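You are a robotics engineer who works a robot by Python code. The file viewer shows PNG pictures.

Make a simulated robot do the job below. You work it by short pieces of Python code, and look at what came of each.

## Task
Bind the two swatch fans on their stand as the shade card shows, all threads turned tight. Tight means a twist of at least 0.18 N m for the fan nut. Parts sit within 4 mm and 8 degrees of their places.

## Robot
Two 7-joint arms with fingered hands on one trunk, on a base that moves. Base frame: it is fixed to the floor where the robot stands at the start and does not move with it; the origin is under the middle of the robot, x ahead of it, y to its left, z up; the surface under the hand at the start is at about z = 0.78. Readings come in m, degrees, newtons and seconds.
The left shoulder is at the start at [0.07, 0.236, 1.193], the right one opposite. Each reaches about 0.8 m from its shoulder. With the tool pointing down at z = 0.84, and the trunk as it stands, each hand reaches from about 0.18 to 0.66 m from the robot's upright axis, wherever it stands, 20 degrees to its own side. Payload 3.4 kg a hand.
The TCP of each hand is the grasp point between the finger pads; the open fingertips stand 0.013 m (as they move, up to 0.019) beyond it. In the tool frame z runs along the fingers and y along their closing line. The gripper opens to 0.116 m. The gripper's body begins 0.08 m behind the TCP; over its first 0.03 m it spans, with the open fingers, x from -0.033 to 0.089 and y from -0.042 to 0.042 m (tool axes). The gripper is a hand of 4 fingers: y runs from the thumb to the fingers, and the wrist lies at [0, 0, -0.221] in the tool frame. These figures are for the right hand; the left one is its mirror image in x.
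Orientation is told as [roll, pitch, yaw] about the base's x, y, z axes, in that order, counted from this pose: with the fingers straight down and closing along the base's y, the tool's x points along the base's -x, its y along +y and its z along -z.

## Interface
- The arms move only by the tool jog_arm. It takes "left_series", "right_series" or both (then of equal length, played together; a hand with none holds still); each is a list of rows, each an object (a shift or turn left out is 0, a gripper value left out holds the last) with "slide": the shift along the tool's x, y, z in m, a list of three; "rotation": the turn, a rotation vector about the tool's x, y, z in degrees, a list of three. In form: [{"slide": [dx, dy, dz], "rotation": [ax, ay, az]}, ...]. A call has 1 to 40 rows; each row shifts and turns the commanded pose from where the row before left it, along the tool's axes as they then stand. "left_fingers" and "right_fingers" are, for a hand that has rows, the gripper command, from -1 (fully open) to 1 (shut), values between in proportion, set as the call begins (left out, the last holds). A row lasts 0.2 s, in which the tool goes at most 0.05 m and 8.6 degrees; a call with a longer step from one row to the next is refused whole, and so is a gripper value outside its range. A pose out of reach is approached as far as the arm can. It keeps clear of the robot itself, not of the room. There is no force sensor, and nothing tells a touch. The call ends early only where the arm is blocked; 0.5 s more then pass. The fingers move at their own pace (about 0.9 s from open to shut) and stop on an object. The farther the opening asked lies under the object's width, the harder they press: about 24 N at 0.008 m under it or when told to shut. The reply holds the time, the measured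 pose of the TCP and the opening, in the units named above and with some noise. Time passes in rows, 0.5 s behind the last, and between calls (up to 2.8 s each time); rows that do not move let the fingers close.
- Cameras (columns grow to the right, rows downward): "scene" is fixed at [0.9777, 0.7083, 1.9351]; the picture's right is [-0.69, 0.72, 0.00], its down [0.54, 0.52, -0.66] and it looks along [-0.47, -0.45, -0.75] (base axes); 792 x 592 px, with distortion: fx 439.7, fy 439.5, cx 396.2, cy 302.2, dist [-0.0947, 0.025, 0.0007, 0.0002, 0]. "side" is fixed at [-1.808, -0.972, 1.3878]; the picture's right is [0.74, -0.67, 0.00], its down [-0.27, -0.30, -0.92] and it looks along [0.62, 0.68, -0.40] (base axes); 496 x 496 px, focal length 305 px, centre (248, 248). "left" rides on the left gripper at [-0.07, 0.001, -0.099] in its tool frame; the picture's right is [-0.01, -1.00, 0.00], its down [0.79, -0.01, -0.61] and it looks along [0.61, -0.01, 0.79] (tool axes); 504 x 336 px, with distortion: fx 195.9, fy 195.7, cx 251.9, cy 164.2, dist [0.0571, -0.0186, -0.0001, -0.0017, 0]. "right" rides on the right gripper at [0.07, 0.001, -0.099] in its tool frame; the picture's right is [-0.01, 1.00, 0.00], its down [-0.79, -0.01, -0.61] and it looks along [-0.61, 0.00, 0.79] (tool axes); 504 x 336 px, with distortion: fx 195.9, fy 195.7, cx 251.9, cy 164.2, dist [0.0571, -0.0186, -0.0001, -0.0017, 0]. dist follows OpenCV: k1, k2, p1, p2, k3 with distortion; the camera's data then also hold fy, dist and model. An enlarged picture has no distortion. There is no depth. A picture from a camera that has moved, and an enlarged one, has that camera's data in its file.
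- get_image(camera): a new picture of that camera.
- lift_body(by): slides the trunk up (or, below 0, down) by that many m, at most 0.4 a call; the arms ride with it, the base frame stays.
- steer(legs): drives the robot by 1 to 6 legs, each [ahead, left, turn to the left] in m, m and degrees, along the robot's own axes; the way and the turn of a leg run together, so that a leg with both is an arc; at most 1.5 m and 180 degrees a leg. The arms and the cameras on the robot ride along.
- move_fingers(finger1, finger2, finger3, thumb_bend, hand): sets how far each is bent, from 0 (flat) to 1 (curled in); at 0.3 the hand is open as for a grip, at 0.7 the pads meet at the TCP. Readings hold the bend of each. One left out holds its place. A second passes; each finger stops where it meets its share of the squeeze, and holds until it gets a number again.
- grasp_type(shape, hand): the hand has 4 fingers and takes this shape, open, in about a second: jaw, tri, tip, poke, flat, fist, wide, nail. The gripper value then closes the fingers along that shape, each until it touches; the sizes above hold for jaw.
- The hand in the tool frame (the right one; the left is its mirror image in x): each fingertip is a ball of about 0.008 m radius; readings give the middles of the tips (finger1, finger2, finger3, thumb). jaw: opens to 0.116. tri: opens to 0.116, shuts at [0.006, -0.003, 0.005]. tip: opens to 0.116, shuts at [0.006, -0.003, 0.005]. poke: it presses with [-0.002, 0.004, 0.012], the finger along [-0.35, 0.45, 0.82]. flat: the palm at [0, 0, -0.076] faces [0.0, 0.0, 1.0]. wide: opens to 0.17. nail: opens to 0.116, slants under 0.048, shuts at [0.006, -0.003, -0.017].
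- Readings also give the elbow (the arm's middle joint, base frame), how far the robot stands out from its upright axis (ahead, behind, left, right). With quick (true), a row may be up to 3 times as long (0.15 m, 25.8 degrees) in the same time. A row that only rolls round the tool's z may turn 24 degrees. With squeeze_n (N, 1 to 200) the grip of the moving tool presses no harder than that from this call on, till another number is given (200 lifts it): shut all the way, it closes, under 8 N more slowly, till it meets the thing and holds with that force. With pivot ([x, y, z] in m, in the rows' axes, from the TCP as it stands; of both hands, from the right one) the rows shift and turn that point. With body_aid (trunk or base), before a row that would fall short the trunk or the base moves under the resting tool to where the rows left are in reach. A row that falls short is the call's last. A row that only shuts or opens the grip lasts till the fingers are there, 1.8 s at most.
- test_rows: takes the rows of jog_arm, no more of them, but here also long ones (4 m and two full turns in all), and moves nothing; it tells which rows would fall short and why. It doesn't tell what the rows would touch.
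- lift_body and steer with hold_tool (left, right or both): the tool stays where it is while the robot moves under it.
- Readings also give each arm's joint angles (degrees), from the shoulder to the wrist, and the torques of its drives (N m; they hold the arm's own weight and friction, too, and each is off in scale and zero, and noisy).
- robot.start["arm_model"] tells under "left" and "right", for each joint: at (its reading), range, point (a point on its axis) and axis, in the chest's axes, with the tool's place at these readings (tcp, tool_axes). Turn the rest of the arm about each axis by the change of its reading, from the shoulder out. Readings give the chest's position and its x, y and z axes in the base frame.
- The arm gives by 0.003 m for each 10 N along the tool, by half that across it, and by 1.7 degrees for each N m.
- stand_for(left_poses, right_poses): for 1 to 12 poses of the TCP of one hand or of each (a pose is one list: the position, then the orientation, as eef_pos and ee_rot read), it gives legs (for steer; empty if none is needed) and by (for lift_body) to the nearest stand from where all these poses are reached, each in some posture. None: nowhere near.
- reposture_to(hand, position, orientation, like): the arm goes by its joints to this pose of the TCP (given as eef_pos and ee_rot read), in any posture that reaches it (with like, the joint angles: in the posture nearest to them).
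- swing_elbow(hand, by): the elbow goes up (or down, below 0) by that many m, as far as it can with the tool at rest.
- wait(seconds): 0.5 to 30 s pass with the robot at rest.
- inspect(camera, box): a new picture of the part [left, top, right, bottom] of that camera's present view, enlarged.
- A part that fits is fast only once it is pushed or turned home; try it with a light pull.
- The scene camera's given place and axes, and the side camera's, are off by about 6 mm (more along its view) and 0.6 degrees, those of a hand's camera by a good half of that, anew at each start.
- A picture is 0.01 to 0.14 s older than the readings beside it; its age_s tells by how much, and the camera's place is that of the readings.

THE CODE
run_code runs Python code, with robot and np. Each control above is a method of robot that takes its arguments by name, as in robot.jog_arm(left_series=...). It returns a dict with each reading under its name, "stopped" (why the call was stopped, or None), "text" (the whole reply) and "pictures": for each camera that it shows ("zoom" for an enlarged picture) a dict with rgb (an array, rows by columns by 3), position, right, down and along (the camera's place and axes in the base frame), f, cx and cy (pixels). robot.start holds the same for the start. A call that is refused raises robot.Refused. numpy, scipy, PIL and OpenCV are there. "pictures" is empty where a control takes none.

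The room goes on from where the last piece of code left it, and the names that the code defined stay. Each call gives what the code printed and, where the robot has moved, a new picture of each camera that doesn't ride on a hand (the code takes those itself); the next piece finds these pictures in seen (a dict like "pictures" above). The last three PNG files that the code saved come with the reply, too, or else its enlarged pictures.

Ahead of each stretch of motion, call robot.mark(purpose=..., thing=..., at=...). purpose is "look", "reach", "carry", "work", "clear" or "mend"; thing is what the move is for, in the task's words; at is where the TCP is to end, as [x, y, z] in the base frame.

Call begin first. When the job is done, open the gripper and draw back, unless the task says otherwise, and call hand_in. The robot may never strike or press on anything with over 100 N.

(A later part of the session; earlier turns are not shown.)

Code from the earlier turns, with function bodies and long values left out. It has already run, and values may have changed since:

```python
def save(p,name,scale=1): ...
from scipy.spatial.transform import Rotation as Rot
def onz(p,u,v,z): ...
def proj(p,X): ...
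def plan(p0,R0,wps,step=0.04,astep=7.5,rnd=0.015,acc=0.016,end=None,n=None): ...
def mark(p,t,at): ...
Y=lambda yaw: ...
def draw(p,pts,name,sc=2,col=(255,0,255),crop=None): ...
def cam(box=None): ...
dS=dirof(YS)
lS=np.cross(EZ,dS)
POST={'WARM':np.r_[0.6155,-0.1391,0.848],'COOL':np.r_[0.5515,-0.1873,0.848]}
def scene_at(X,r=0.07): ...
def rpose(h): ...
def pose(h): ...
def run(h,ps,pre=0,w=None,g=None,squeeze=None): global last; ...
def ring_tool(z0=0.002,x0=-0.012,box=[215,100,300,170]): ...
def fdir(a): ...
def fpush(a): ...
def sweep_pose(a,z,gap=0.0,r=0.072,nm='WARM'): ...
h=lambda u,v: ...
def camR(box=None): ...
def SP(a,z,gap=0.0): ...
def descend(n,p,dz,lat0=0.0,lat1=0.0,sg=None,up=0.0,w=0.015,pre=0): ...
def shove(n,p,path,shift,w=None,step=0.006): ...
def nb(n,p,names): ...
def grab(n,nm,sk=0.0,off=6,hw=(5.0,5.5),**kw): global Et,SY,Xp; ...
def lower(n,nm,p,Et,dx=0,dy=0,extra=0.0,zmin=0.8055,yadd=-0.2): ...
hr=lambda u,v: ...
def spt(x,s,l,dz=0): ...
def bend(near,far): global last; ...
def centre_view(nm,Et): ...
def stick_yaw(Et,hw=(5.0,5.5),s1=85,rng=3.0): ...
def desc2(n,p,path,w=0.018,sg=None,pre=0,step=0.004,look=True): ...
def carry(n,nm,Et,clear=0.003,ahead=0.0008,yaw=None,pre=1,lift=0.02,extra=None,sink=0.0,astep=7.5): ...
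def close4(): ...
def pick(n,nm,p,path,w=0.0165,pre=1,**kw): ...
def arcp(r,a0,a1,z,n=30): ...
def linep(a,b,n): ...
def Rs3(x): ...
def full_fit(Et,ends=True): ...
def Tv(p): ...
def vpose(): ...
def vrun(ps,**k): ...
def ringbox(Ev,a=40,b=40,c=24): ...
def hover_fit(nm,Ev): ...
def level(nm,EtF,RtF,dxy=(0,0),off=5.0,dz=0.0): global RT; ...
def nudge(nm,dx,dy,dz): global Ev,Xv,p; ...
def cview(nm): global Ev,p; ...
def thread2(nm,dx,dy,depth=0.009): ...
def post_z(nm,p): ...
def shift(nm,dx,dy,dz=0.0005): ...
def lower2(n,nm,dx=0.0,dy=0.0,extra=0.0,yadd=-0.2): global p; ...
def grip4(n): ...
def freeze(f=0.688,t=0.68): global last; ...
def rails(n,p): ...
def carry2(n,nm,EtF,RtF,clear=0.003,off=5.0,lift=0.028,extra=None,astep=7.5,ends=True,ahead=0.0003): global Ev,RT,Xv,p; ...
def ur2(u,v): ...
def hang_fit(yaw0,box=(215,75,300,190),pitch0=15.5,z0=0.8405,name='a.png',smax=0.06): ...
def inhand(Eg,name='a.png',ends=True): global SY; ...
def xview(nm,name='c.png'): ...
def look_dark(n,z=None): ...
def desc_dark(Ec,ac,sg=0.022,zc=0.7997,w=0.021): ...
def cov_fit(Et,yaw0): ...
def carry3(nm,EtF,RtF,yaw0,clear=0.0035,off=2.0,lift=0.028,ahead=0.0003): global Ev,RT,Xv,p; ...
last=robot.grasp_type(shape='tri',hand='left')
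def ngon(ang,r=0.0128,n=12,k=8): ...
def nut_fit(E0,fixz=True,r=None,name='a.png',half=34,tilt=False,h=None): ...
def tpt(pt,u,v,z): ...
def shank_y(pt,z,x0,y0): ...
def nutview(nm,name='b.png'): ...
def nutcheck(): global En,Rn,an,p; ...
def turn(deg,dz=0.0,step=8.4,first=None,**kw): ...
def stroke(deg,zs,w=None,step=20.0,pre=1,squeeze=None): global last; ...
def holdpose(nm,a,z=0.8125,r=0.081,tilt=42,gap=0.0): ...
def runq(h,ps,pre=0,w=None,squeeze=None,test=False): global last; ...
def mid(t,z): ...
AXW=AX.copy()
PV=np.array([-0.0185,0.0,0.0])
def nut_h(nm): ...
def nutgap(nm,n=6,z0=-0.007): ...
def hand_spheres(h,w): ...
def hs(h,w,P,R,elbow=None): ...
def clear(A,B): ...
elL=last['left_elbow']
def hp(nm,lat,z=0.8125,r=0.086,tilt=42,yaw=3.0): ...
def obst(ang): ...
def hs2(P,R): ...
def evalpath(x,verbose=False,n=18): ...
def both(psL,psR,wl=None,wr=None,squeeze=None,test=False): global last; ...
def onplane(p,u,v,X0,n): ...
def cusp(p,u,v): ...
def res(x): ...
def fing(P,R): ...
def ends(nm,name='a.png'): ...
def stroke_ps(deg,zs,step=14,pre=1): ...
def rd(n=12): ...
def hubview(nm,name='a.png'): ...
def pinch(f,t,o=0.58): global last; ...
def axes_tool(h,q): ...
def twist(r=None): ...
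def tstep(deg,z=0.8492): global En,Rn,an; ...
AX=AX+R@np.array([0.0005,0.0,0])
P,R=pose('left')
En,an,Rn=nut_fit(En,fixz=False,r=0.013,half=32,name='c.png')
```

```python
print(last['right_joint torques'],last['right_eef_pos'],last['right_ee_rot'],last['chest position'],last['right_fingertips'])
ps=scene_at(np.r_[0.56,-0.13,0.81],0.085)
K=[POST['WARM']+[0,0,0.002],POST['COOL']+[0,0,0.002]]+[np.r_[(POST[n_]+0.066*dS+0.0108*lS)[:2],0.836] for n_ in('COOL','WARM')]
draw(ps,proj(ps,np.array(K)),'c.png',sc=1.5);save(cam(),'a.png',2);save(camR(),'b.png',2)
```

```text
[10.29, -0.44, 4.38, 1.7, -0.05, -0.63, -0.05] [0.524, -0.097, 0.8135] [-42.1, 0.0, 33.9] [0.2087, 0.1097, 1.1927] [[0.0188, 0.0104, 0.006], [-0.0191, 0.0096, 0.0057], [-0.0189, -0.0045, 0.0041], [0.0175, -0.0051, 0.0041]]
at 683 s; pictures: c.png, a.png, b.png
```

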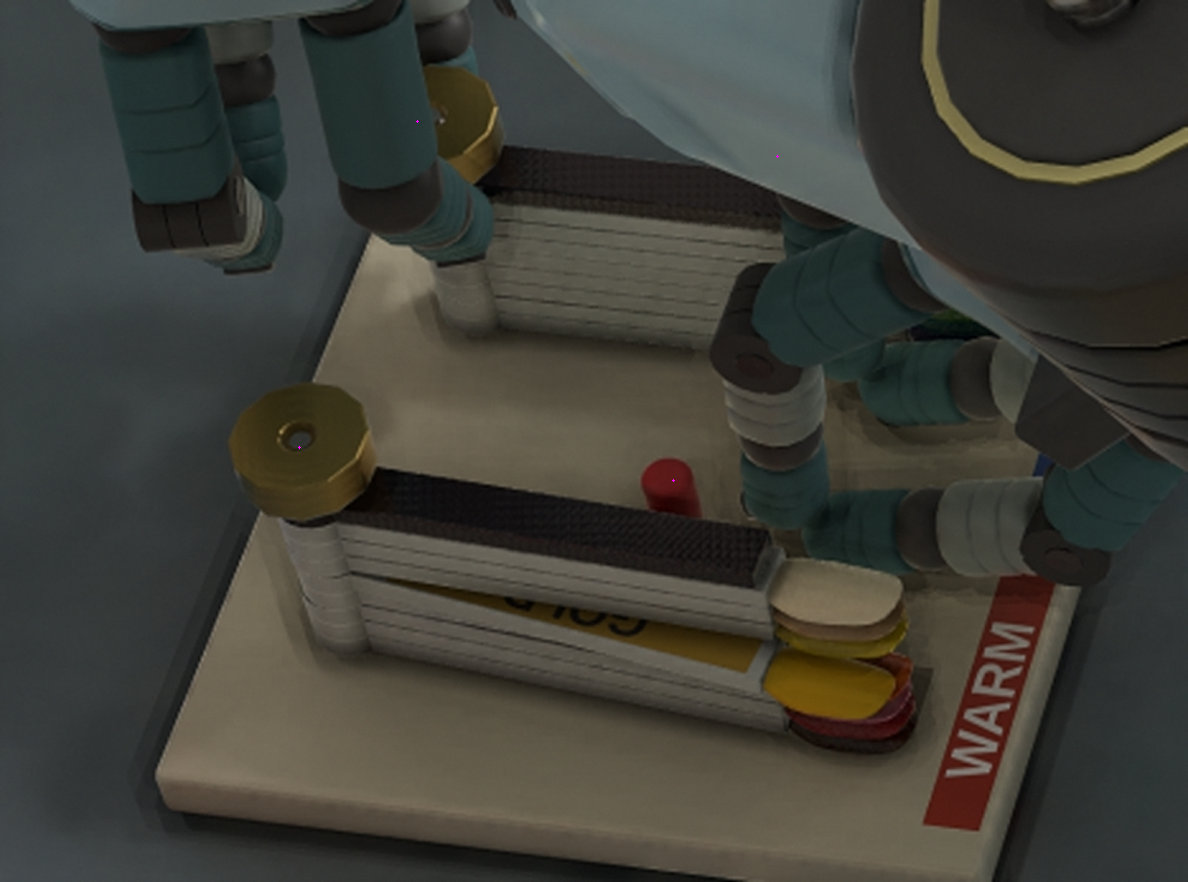

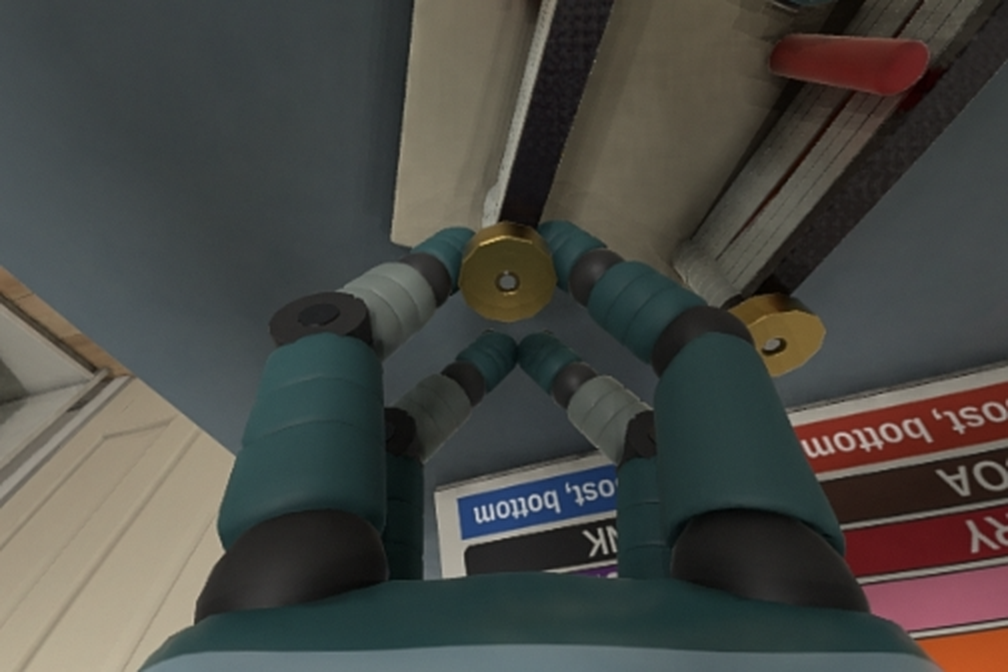

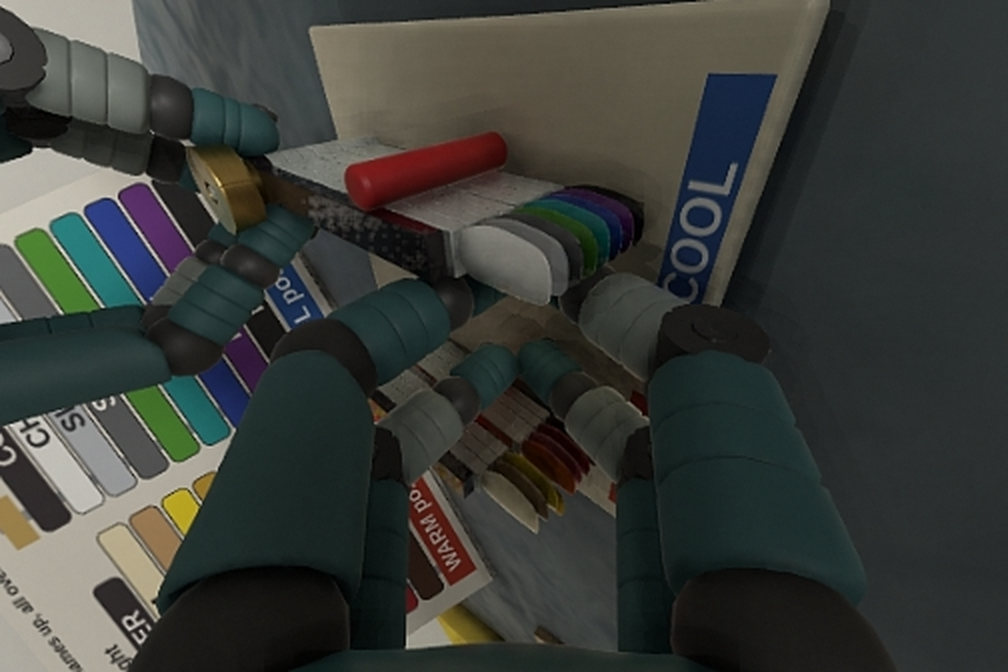

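```python
AXC=AX.copy()
PL,RL=pose('left');PR,RR=pose('right')
HW=np.r_[AXW[:2],0.868]-Y(160)@PV
a=PL.copy();a[2]=0.874;b=HW.copy();b[2]=0.876
psL=[(np.r_[PL[:2],0.8435],RL)]*3+plan(np.r_[PL[:2],0.8435],RL,[(a,RL),(b,Y(160)),(HW,Y(160))],step=0.02,acc=0.008,end=0.005,rnd=0.005,n=13)
w1=hp('COOL',0.004,z=0.814,r=0.089);w2=hp('COOL',0.004,z=0.864,r=0.102);w3=hp('WARM',0.020,z=0.864,r=0.102,yaw=10);w4=hp('WARM',0.020,z=0.848,r=0.095,yaw=10)
psR=[(PR,RR)]*3+[w1]+plan(w1[0],w1[1],[w2,w3,w4],step=0.025,acc=0.01,end=0.005,rnd=0.005,n=12)
O=obst({'WARM':9,'COOL':0});O['W2']=obst({'WARM':2,'COOL':0})['WARM']
for (pl,Rl),(p_,Q_) in zip(psL,psR):
    W=hs2(p_,Q_);print(np.round(pl,3),np.round(p_,3),int(1000*clear(W,hs('left',0.036,pl,Rl,elL))),int(1000*min(clear(W,v) for v in O.values())))
txt=both(psL,psR,test=True);print(txt[:100])
```

```text
[ 0.567 -0.198  0.844] [ 0.525 -0.1    0.812] 46 -1
[ 0.567 -0.198  0.844] [ 0.525 -0.1    0.812] 46 -1
[ 0.567 -0.198  0.844] [ 0.525 -0.1    0.812] 46 -1
[ 0.567 -0.198  0.848] [ 0.527 -0.095  0.815] 50 3
[ 0.567 -0.198  0.856] [ 0.526 -0.093  0.822] 52 3
[ 0.567 -0.198  0.868] [ 0.524 -0.09   0.835] 53 3
[ 0.572 -0.194  0.874] [ 0.521 -0.087  0.853] 47 7
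[ 0.582 -0.186  0.874] [ 0.525 -0.08   0.865] 40 14
[ 0.592 -0.178  0.875] [ 0.54  -0.069  0.865] 42 8
[ 0.602 -0.17   0.875] [ 0.555 -0.057  0.865] 45 8
[ 0.612 -0.163  0.875] [ 0.57  -0.046  0.865] 38 8
[ 0.621 -0.155  0.876] [ 0.583 -0.036  0.865] 28 7
[ 0.629 -0.149  0.876] [ 0.593 -0.029  0.864] 21 10
[ 0.633 -0.146  0.874] [ 0.597 -0.029  0.858] 23 9
[ 0.635 -0.145  0.87 ] [ 0.599 -0.031  0.852] 27 7
[ 0.635 -0.145  0.868] [ 0.6   -0.032  0.849] 29 6
every row is in reach
left fingertips at the last pose, as now bent (base frame): [[0.61, -0.154, 0.
at 683 s; pictures: scene, side
```

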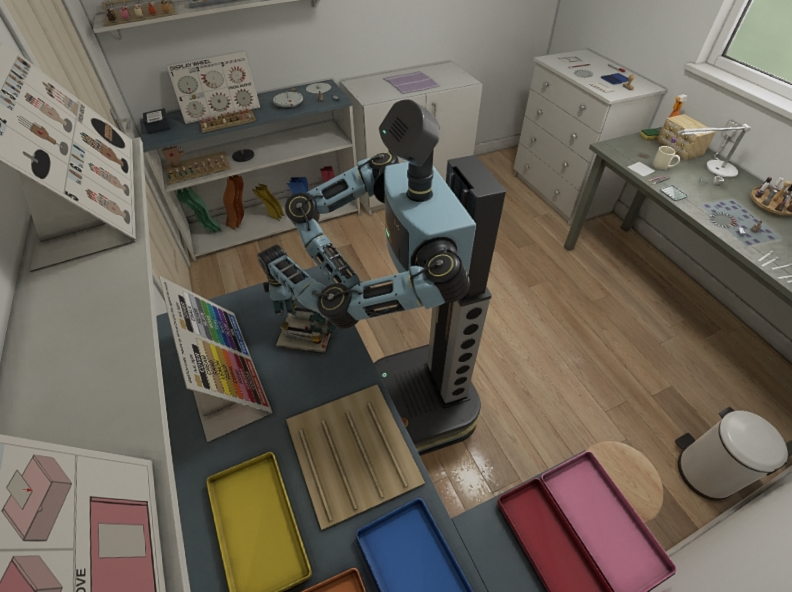

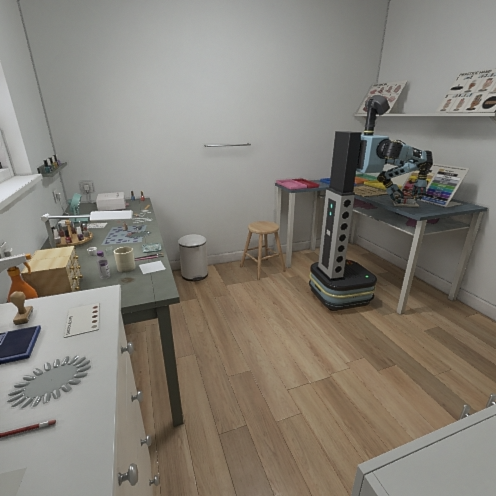

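```python
w1=hp('COOL',0.005,z=0.815,r=0.090);w2=hp('COOL',0.005,z=0.870,r=0.112);w3=hp('WARM',0.023,z=0.870,r=0.112,yaw=10);w4=hp('WARM',0.023,z=0.851,r=0.100,yaw=10)
psR=[(PR,RR)]*3+[w1]+plan(w1[0],w1[1],[w2,w3,w4],step=0.025,acc=0.01,end=0.005,rnd=0.005,n=12)
print(min(int(1000*clear(hs2(p_,Q_),hs('left',0.036,pl,Rl,elL))) for (pl,Rl),(p_,Q_) in zip(psL,psR)))
txt=both(psL,psR,test=True);print(txt[:40])
if txt.startswith('every row'):
    mark('reach','warm fan nut',np.r_[HW[:2],0.851])
    both(psL,psR,wl=0.036);nm='WARM';YAW=[160.0];AX=AXW.copy()
    print(last['left_fingertips'],last['right_fingertips'],last['left_joint torques'],last['right_joint torques'])
    ps=scene_at(np.r_[0.56,-0.13,0.81],0.085);draw(ps,proj(ps,np.array(K)),'c.png',sc=1.5)
    En,an,Rn=nut_fit(np.array([-0.0185,0,0.018]),fixz=False,r=0.013,half=32,name='b.png')
    pr=camR([130,0,400,180])
    KK=[POST['WARM']+[0,0,0.002],POST['COOL']+[0,0,0.002]]+[np.r_[(POST[n_]+0.066*dS+0.0108*lS)[:2],z] for n_ in('COOL','WARM') for z in(0.792,0.836)]
    draw(pr,proj(pr,np.array(KK)),'a.png')
```

```text
18
every row is in reach
left fingertips at
t 686.6 left [0.6342, -0.1444, 0.8694] [-0.3, -0.3, 159.6] w 0.0361 q [69.6, 3.4, -80.1, 67.1, -112.0, 90.1, 159.1] stop None
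   reading-cmd mm [-0.7  0.1  1.4]
t 686.6 right [0.5985, -0.0232, 0.8525] [-42.4, 0.2, 27.2] w 0.0002 q [78.4, -16.5, -113.7, 81.7, 53.6, -101.1, -40.0] stop None
   reading-cmd mm [-0.9  3.   0.7]
[[-0.019, 0.0266, 0.0054], [0.0193, 0.026, 0.0054], [0.0191, -0.0257, 0.005], [-0.0191, -0.0257, 0.0043]] [[0.019, 0.006, 0.0048], [-0.0188, 0.006, 0.0058], [-0.0191, -0.0016, 0.0028], [0.0175, -0.0021, 0.0017]] [12.91, -1.36, 4.51, 1.75, -0.03, 0.05, 0.06] [11.06, -2.24, 4.96, 1.26, -0.4, -0.6, 0.06]
nut top in tool [-19.37   3.7   17.83] corner at 20.9 r 0.013 tilt  [np.float64(-0.84), np.float64(-0.84), np.float64(-0.84), np.float64(-0.84)]
at 687 s; pictures: scene, side, c.png, b.png, a.png
```

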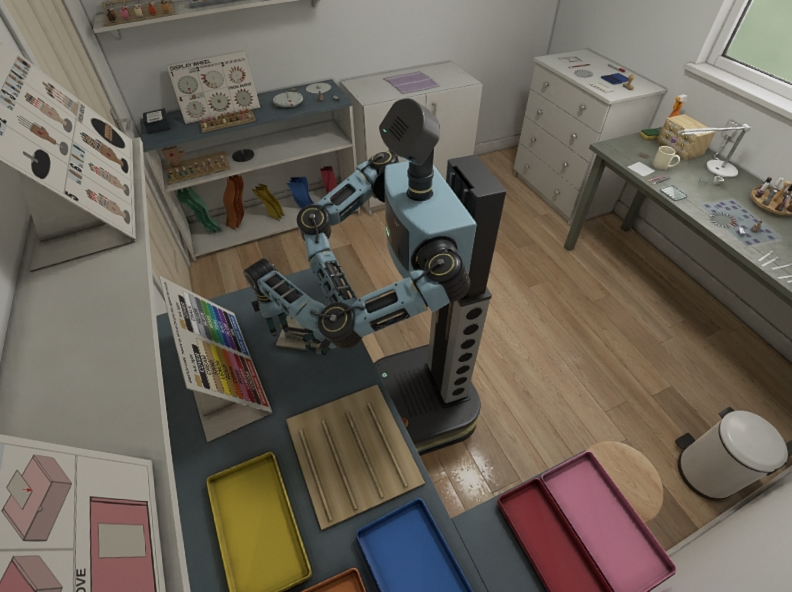

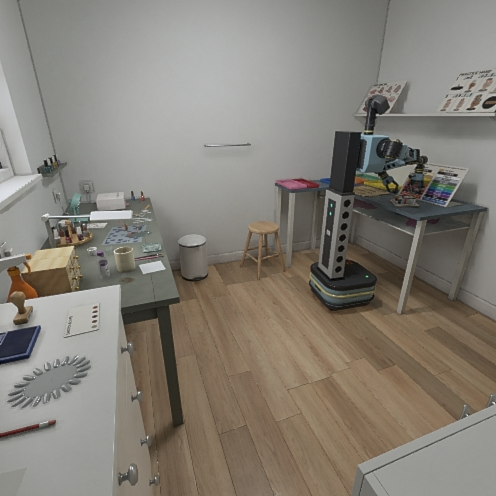

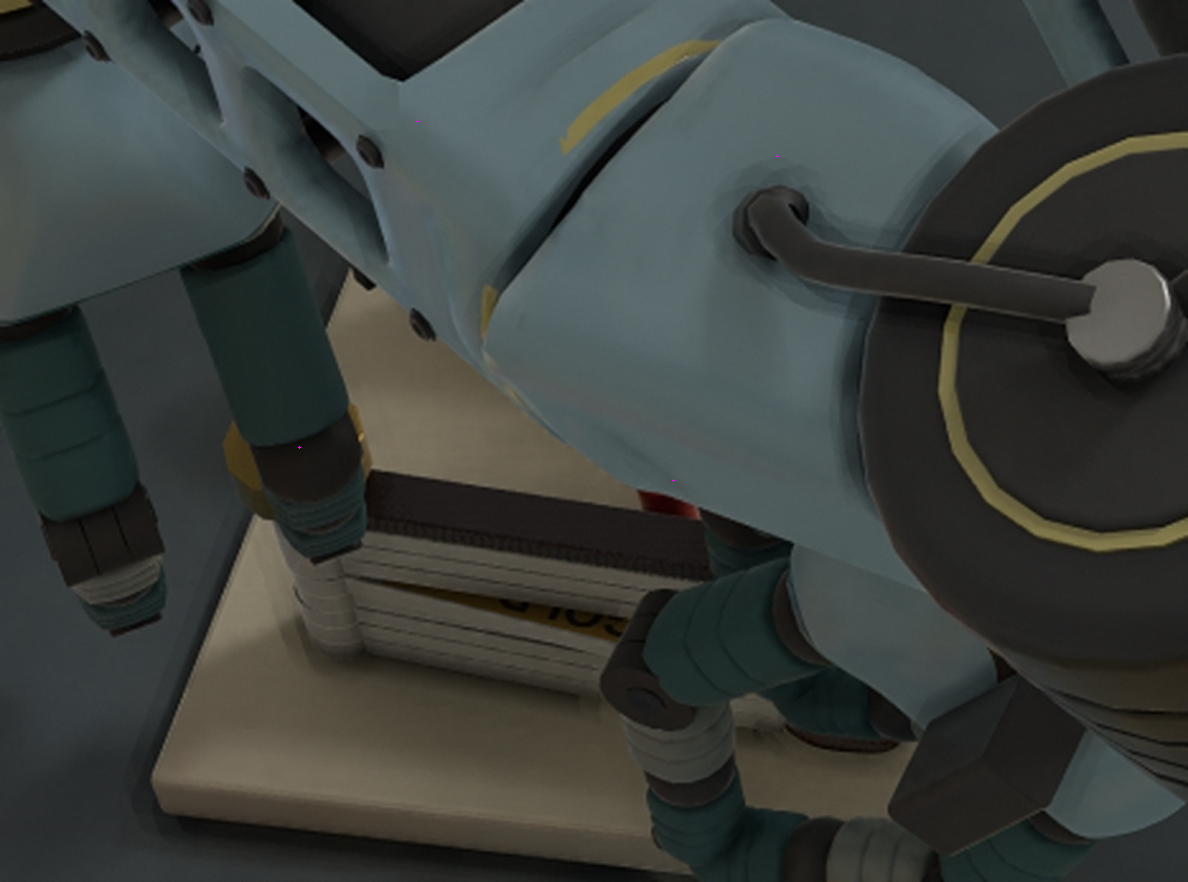

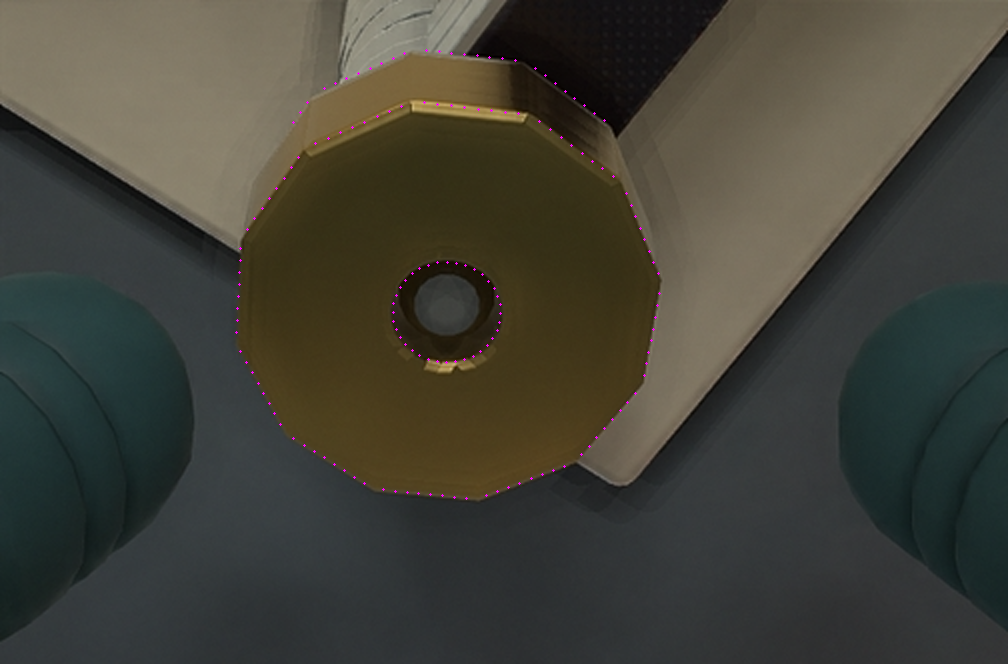

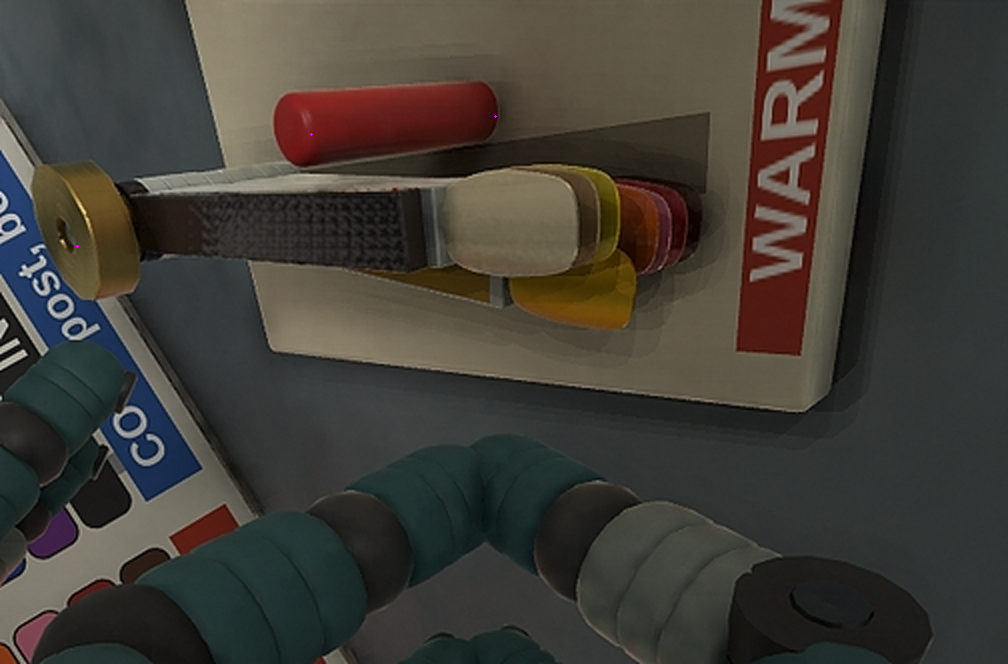

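```python
def sl_(X): d=X-POST['WARM'];return np.round([d@dS*1000,d@lS*1000],1)
for nme,(u,v,z) in dict(g1=(420,156,.792),g2=(710,113,.792),e1=(272,349,.792),e2=(800,409,.792),lab1=(737,351,.792),lab2=(762,5,.792),pintop=(295,128,.836),post=(65,232,.8503),covA=(403,190,.837),covB=(410,272,.837),gold=(492,305,.817),goldtip=(600,328,.817)).items():
    print(nme,sl_(onz(pr,u/2,v/2,z)))
ps=scene_at(np.r_[0.56,-0.13,0.81],0.085);print('scene edge',sl_(onz(ps,152/1.5,772/1.5,0.792)),sl_(onz(ps,165/1.5,785/1.5,0.792)),sl_(onz(ps,640/1.5,838/1.5,0.792)))
pl=cam([200,0,504,200]);save(pl,'a.png',2);print(pl['position'])
```

```text
g1 [44.9  6.4]
g2 [109.4   5.4]
e1 [-28.7 -36.3]
e2 [127.6 -39.6]
lab1 [115.9 -30.5]
lab2 [116.7  17.3]
pintop [62.3 12. ]
post [-2.9  2.6]
covA [85.6  1.7]
covB [84.5 -9.2]
gold [ 82.6 -18. ]
goldtip [104.6 -21.3]
scene edge [-29.8 -36. ] [-26.5 -38.6] [ 65.7 -40.2]
[ 0.5641 -0.1237  0.9653]
at 687 s; pictures: a.png
```

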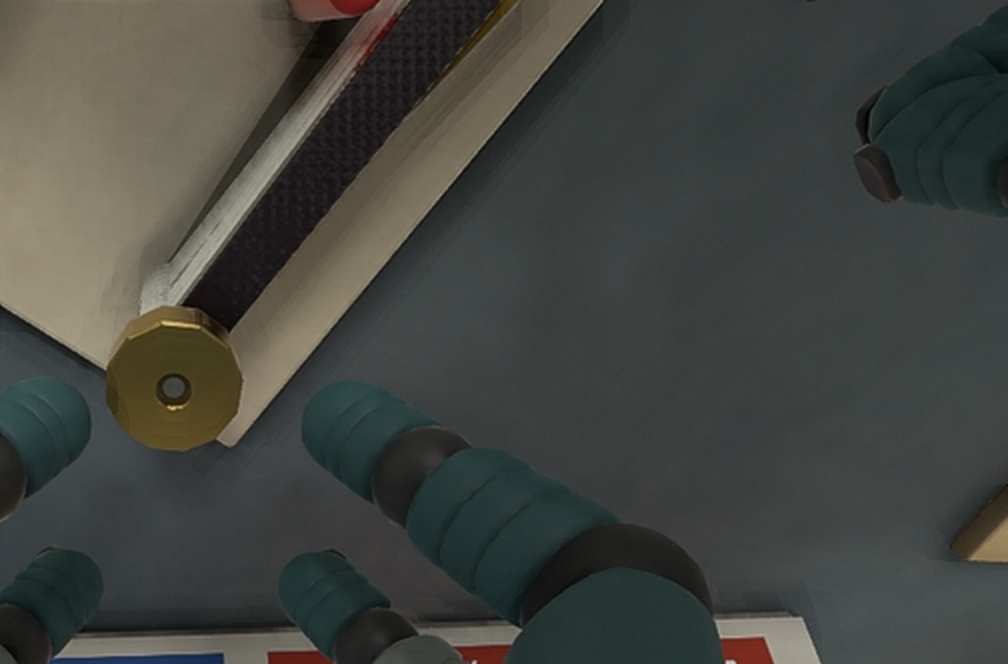

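```python
dS0,lS0,POST0=dS.copy(),lS.copy(),{k:v.copy() for k,v in POST.items()}
POST['WARM']=POST['WARM']-0.0015*dS+0.0027*lS;Rz=Rot.from_euler('z',-1.1,degrees=True).as_matrix();dS=Rz@dS;lS=Rz@lS;POST['COOL']=POST['WARM']+0.08*lS
Pc,Rc=pose('right');print('cam in cmd tool',np.mean([Rc.T@(camR()['position']-Pc) for i in range(3)],0))
PL,RL=pose('left');AX=PL+RL@np.array([En[0]+0.0003,En[1]-0.0005,0]);print((AX-POST['WARM'])*1000)
a=hp('WARM',0.019,z=0.832,r=0.090,yaw=9);b=hp('WARM',0.0185,z=0.8105,r=0.086,yaw=9);c=hp('WARM',0.006,z=0.8090,r=0.086,yaw=5);d=hp('WARM',0.0003,z=0.8078,r=0.086,yaw=3)
psR=plan(Pc,Rc,[a,b],step=0.012,acc=0.007,end=0.003,rnd=0.002)+plan(b[0],b[1],[c,d],step=0.004,acc=0.003,end=0.001,rnd=0.001,n=8)
G=np.r_[AX[:2],0.8505]-Y(160)@PV
psL=plan(PL,RL,[(G+[0,0,0.012],RL),(G,RL)],step=0.006,acc=0.004,rnd=0.002,n=6);psL=psL+[psL[-1]]*(len(psR)-len(psL))
txt=both(psL,psR,test=True);print(txt[:40],len(psR))
if txt.startswith('every row'):
    mark('work','warm fan',d[0]);both(psL,psR)
    print(last['right_fingertips'],last['right_joint torques'],'reading lat',(rpose('right')[0]-POST['WARM'])@lS)
    En,an,Rn=nut_fit(np.array([-0.0185,0,0.001]),fixz=False,r=0.013,half=32,name='c.png');ends('WARM');save(camR([130,20,400,200]),'b.png',2)
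```

```text
cam in cmd tool [ 0.071   0.0001 -0.0929]
[ 1.8622  1.2852 19.9749]
every row is in reach
left fingertips at 14
t 690.5 left [0.6312, -0.1481, 0.8503] [-0.3, -0.2, 159.5] w 0.0361 q [68.2, 2.1, -81.1, 64.4, -113.0, 87.9, 158.2] stop None
   reading-cmd mm [-2.  -0.8 -0.2]
t 690.5 right [0.5891, -0.0491, 0.8141] [-42.4, 0.2, 33.2] w 0.0002 q [76.8, -11.2, -119.7, 87.1, 47.8, -94.8, -40.1] stop None
   reading-cmd mm [-1.   4.3  5.5]
[[0.0191, 0.0096, 0.0062], [-0.0193, 0.0132, 0.0082], [-0.0187, -0.0005, 0.0025], [0.019, -0.004, 0.0033]] [8.57, 0.39, 2.58, 0.89, 0.65, -0.09, 0.08] reading lat -0.0344745107738165
nut top in tool [-18.73   0.43  -0.67] corner at 20.8 r 0.013 tilt  [np.float64(-0.81), np.float64(-0.81), np.float64(-0.81), np.float64(-0.81)]
px per mm 19.078396686345688
at 691 s; pictures: scene, side, c.png, a.png, b.png
```

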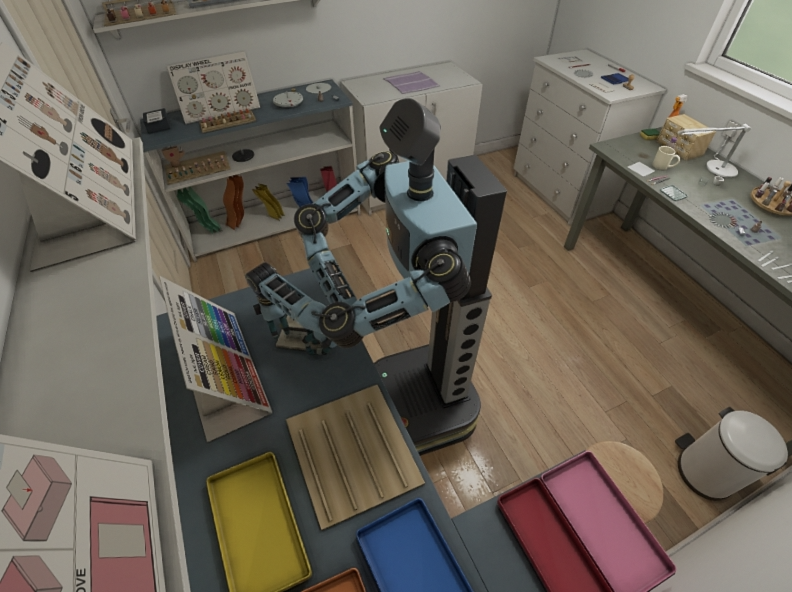

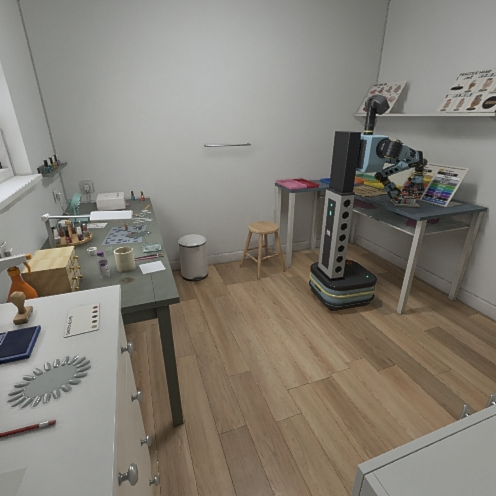

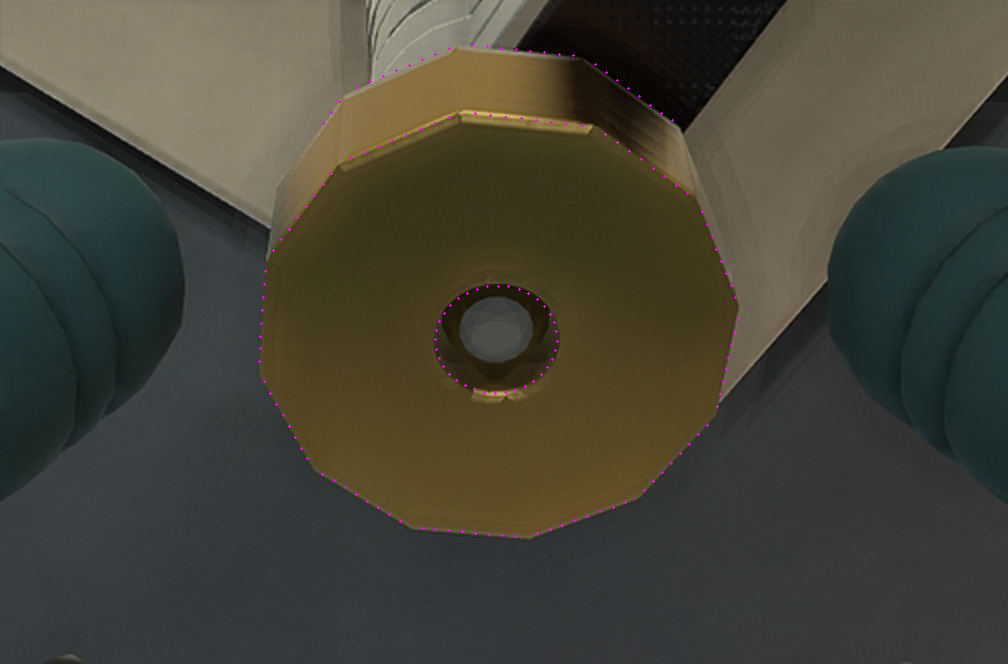

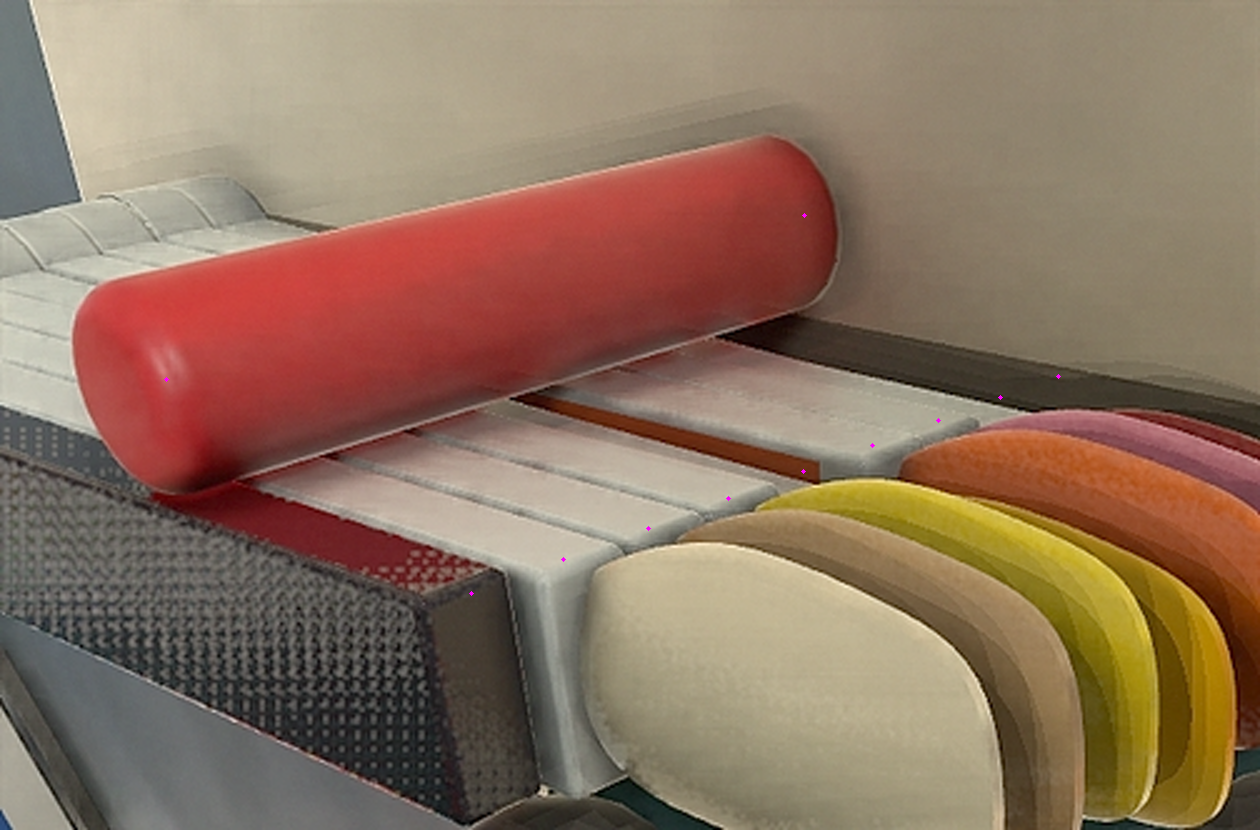

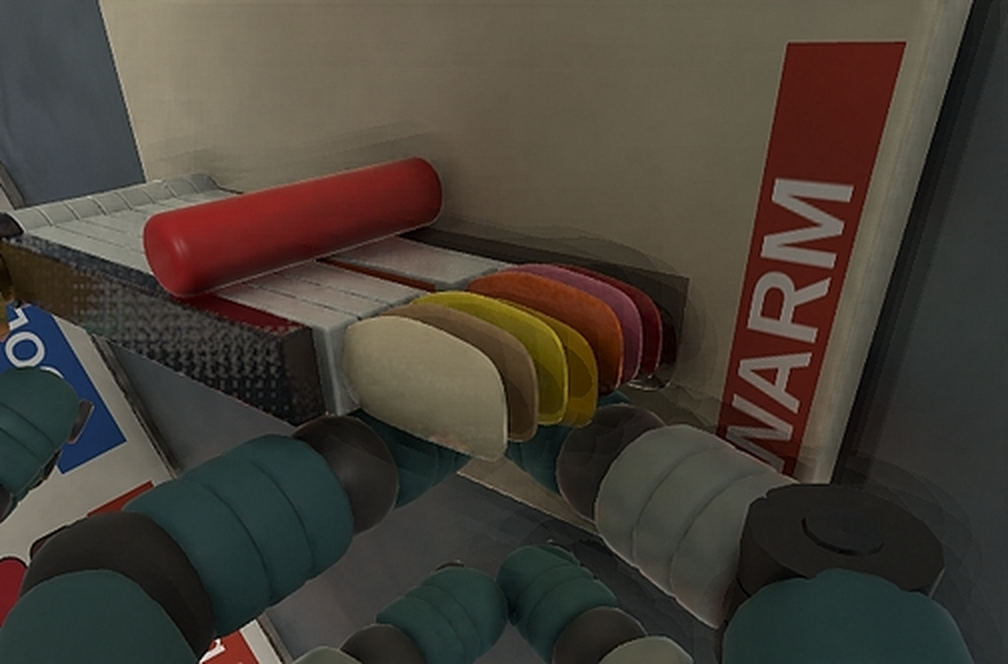

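```python
def hp2(nm,lat,z,roll,**kw):
    X,R=hp(nm,lat,z=z,**kw);Q=Rot.from_rotvec(dS*np.radians(roll)).as_matrix();C=X+0.028*lS
    return C+Q@(X-C),Q@R
e1=hp2('WARM',-0.0006,0.8095,1.8);e2=hp2('WARM',-0.0018,0.8095,3.0)
mark('work','warm fan',e2[0]);run('right',[e1,e2])
print(last['right_fingertips'],last['right_joint torques'],'reading lat',(rpose('right')[0]-POST['WARM'])@lS)
ends('WARM');save(camR([130,20,400,200]),'b.png',2);ps=scene_at(np.r_[0.59,-0.10,0.81],0.05);save(ps,'c.png',1.2)
```

```text
t 691.2 right [0.5884, -0.0517, 0.812] [-42.3, 3.1, 32.8] w 0.0002 q [76.4, -12.1, -119.4, 85.0, 49.7, -95.7, -42.7] stop None
   reading-cmd mm [-0.   2.9  3.2] rows 2
[[0.0191, 0.0096, 0.0062], [-0.0193, 0.0132, 0.0082], [-0.0187, -0.0005, 0.0025], [0.019, -0.0049, 0.0038]] [11.04, -0.78, 3.84, 0.99, 0.18, -0.85, 0.09] reading lat -0.03238291349799146
px per mm 18.810723044208384
at 692 s; pictures: scene, side, a.png, b.png, c.png
```

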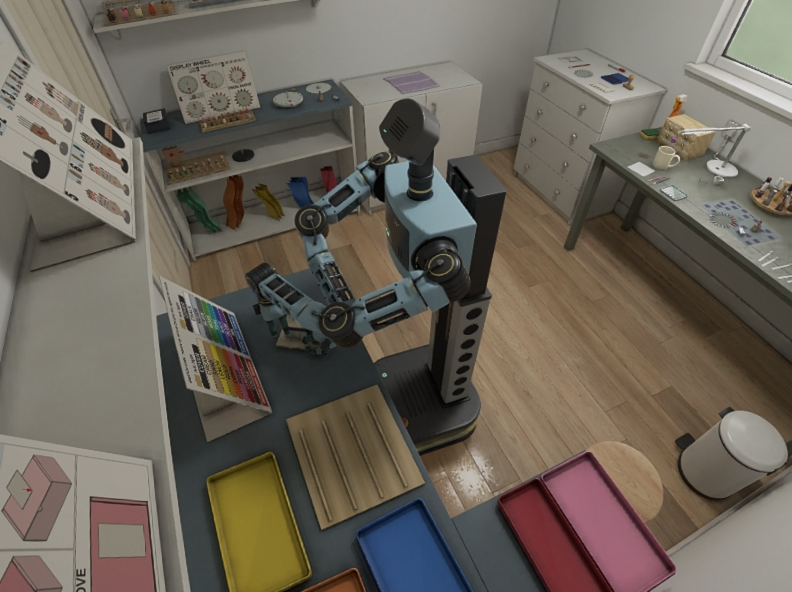

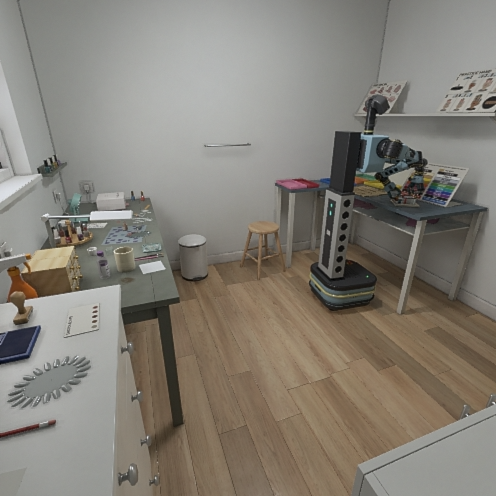

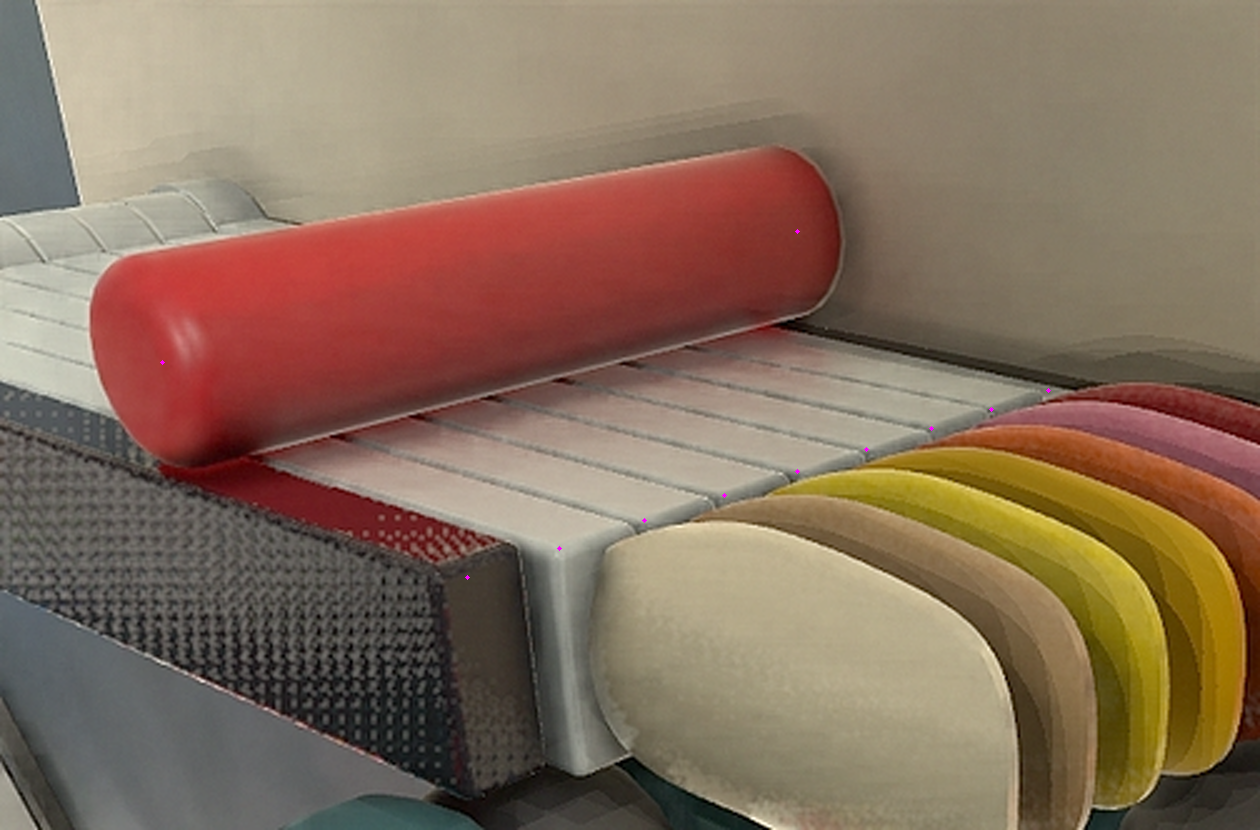

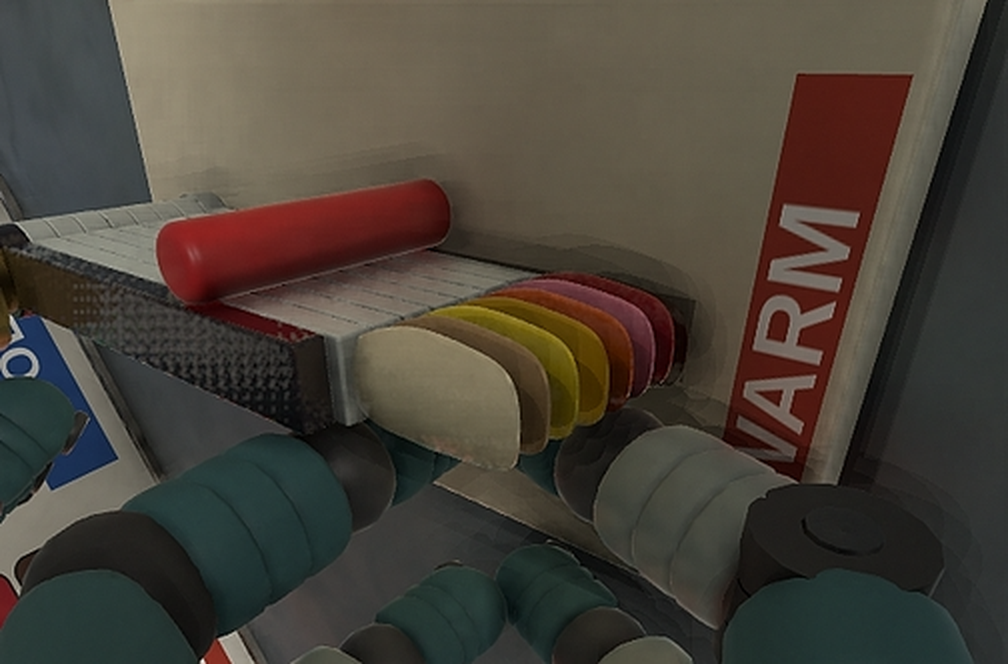

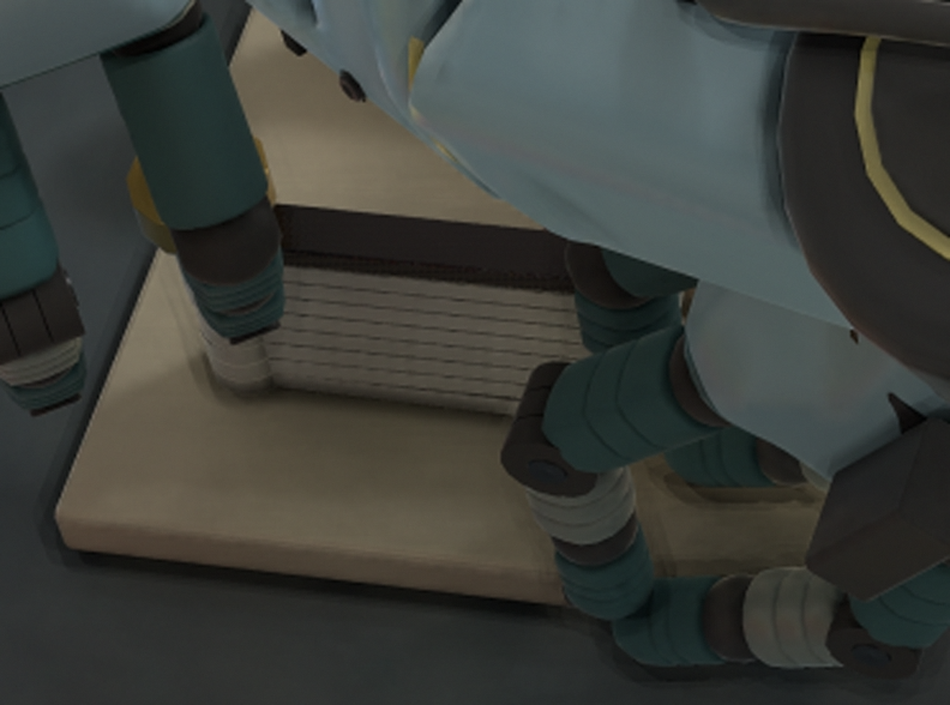

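```python
mark('work','fan nut',np.r_[AX[:2],0.85])
ok=stroke(-140,([0,0.42,0.64,1],[0.8508,0.8510,0.8535,0.8537]),w=0.018,step=16,pre=2,squeeze=10);twist()
En,an,Rn=nut_fit(np.array([-0.019,0,0.004]),fixz=False,r=0.013,half=32,name='c.png');hubview('WARM','b.png');ends('WARM')
if ok and En[2]<0.006:
    stroke(145,([0,0.08,0.45,0.7,1],[0.855,0.8562,0.856,0.851,0.849]),w=0.034,step=20,pre=1)
    En,an,Rn=nut_fit(np.array([-0.019,0,-0.001]),fixz=False,r=0.013,half=32,name='c.png');a0=an
    stroke(-80,([0,1],[0.8492,0.8494]),w=0.016,step=12,pre=2,squeeze=12);twist()
    En,an,Rn=nut_fit(En,fixz=False,r=0.013,half=32,name='c.png');print('corner change',(an-a0+15)%30-15);hubview('WARM','b.png');ends('WARM')
```

```text
t 696.1 left [0.597, -0.1473, 0.8519] [0.4, 0.1, 19.4] w 0.0198 q [74.2, 3.0, -90.9, 71.9, -104.5, 83.8, 27.0] stop None
   reading-cmd mm [-1.5  0.  -1.8] [[-0.0187, 0.0195, 0.0053], [0.019, 0.008, 0.0022], [0.0187, -0.008, 0.0021], [-0.0192, -0.0188, 0.0036]] [15.68, -1.1, 5.72, 0.12, -0.67, 0.2, -0.04]
   wrist moment [-0.19  0.65 -0.06] Fy 0.8 twist 0.044
nut top in tool [-19.47   0.4    2.57] corner at 26.8 r 0.013 tilt  [np.float64(-0.778), np.float64(-0.778), np.float64(-0.778), np.float64(-0.778)]
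px per mm 18.874760349011805
t 699.5 left [0.6324, -0.1471, 0.8506] [0.0, 0.0, 164.5] w 0.034 q [68.5, 2.8, -81.3, 65.6, -112.8, 87.7, 163.8] stop None
   reading-cmd mm [-1.3 -1.3  1.6] [[-0.0187, 0.0245, 0.0055], [0.0196, 0.0257, 0.0049], [0.0195, -0.0243, 0.0053], [-0.0196, -0.024, 0.0044]] [13.87, -2.08, 4.55, 1.7, 0.07, 0.11, -0.03]
nut top in tool [-19.29  -0.23  -1.14] corner at 22.6 r 0.013 tilt  [np.float64(-0.799), np.float64(-0.799), np.float64(-0.799), np.float64(-0.799)]
t 703.1 left [0.6133, -0.1597, 0.85] [0.3, -0.4, 84.6] w 0.0166 q [72.3, -0.4, -87.7, 63.8, -106.9, 84.8, 86.9] stop None
   reading-cmd mm [-0.9 -0.3  0.6] [[-0.0192, 0.02, 0.0063], [0.0196, 0.0083, 0.0025], [0.0197, -0.0077, 0.0027], [-0.0189, -0.0193, 0.0052]] [13.48, -1.37, 4.75, 1.32, -0.11, 0.09, -0.06]
   wrist moment [-0.1   0.03 -0.08] Fy 0.5 twist 0.071
nut top in tool [-19.46   0.47  -0.88] corner at 10.3 r 0.013 tilt  [np.float64(-0.891), np.float64(-0.891), np.float64(-0.891), np.float64(-0.891)]
corner change -12.339581224171972
px per mm 19.18956166387816
at 703 s; pictures: scene, side, c.png, b.png, a.png
```

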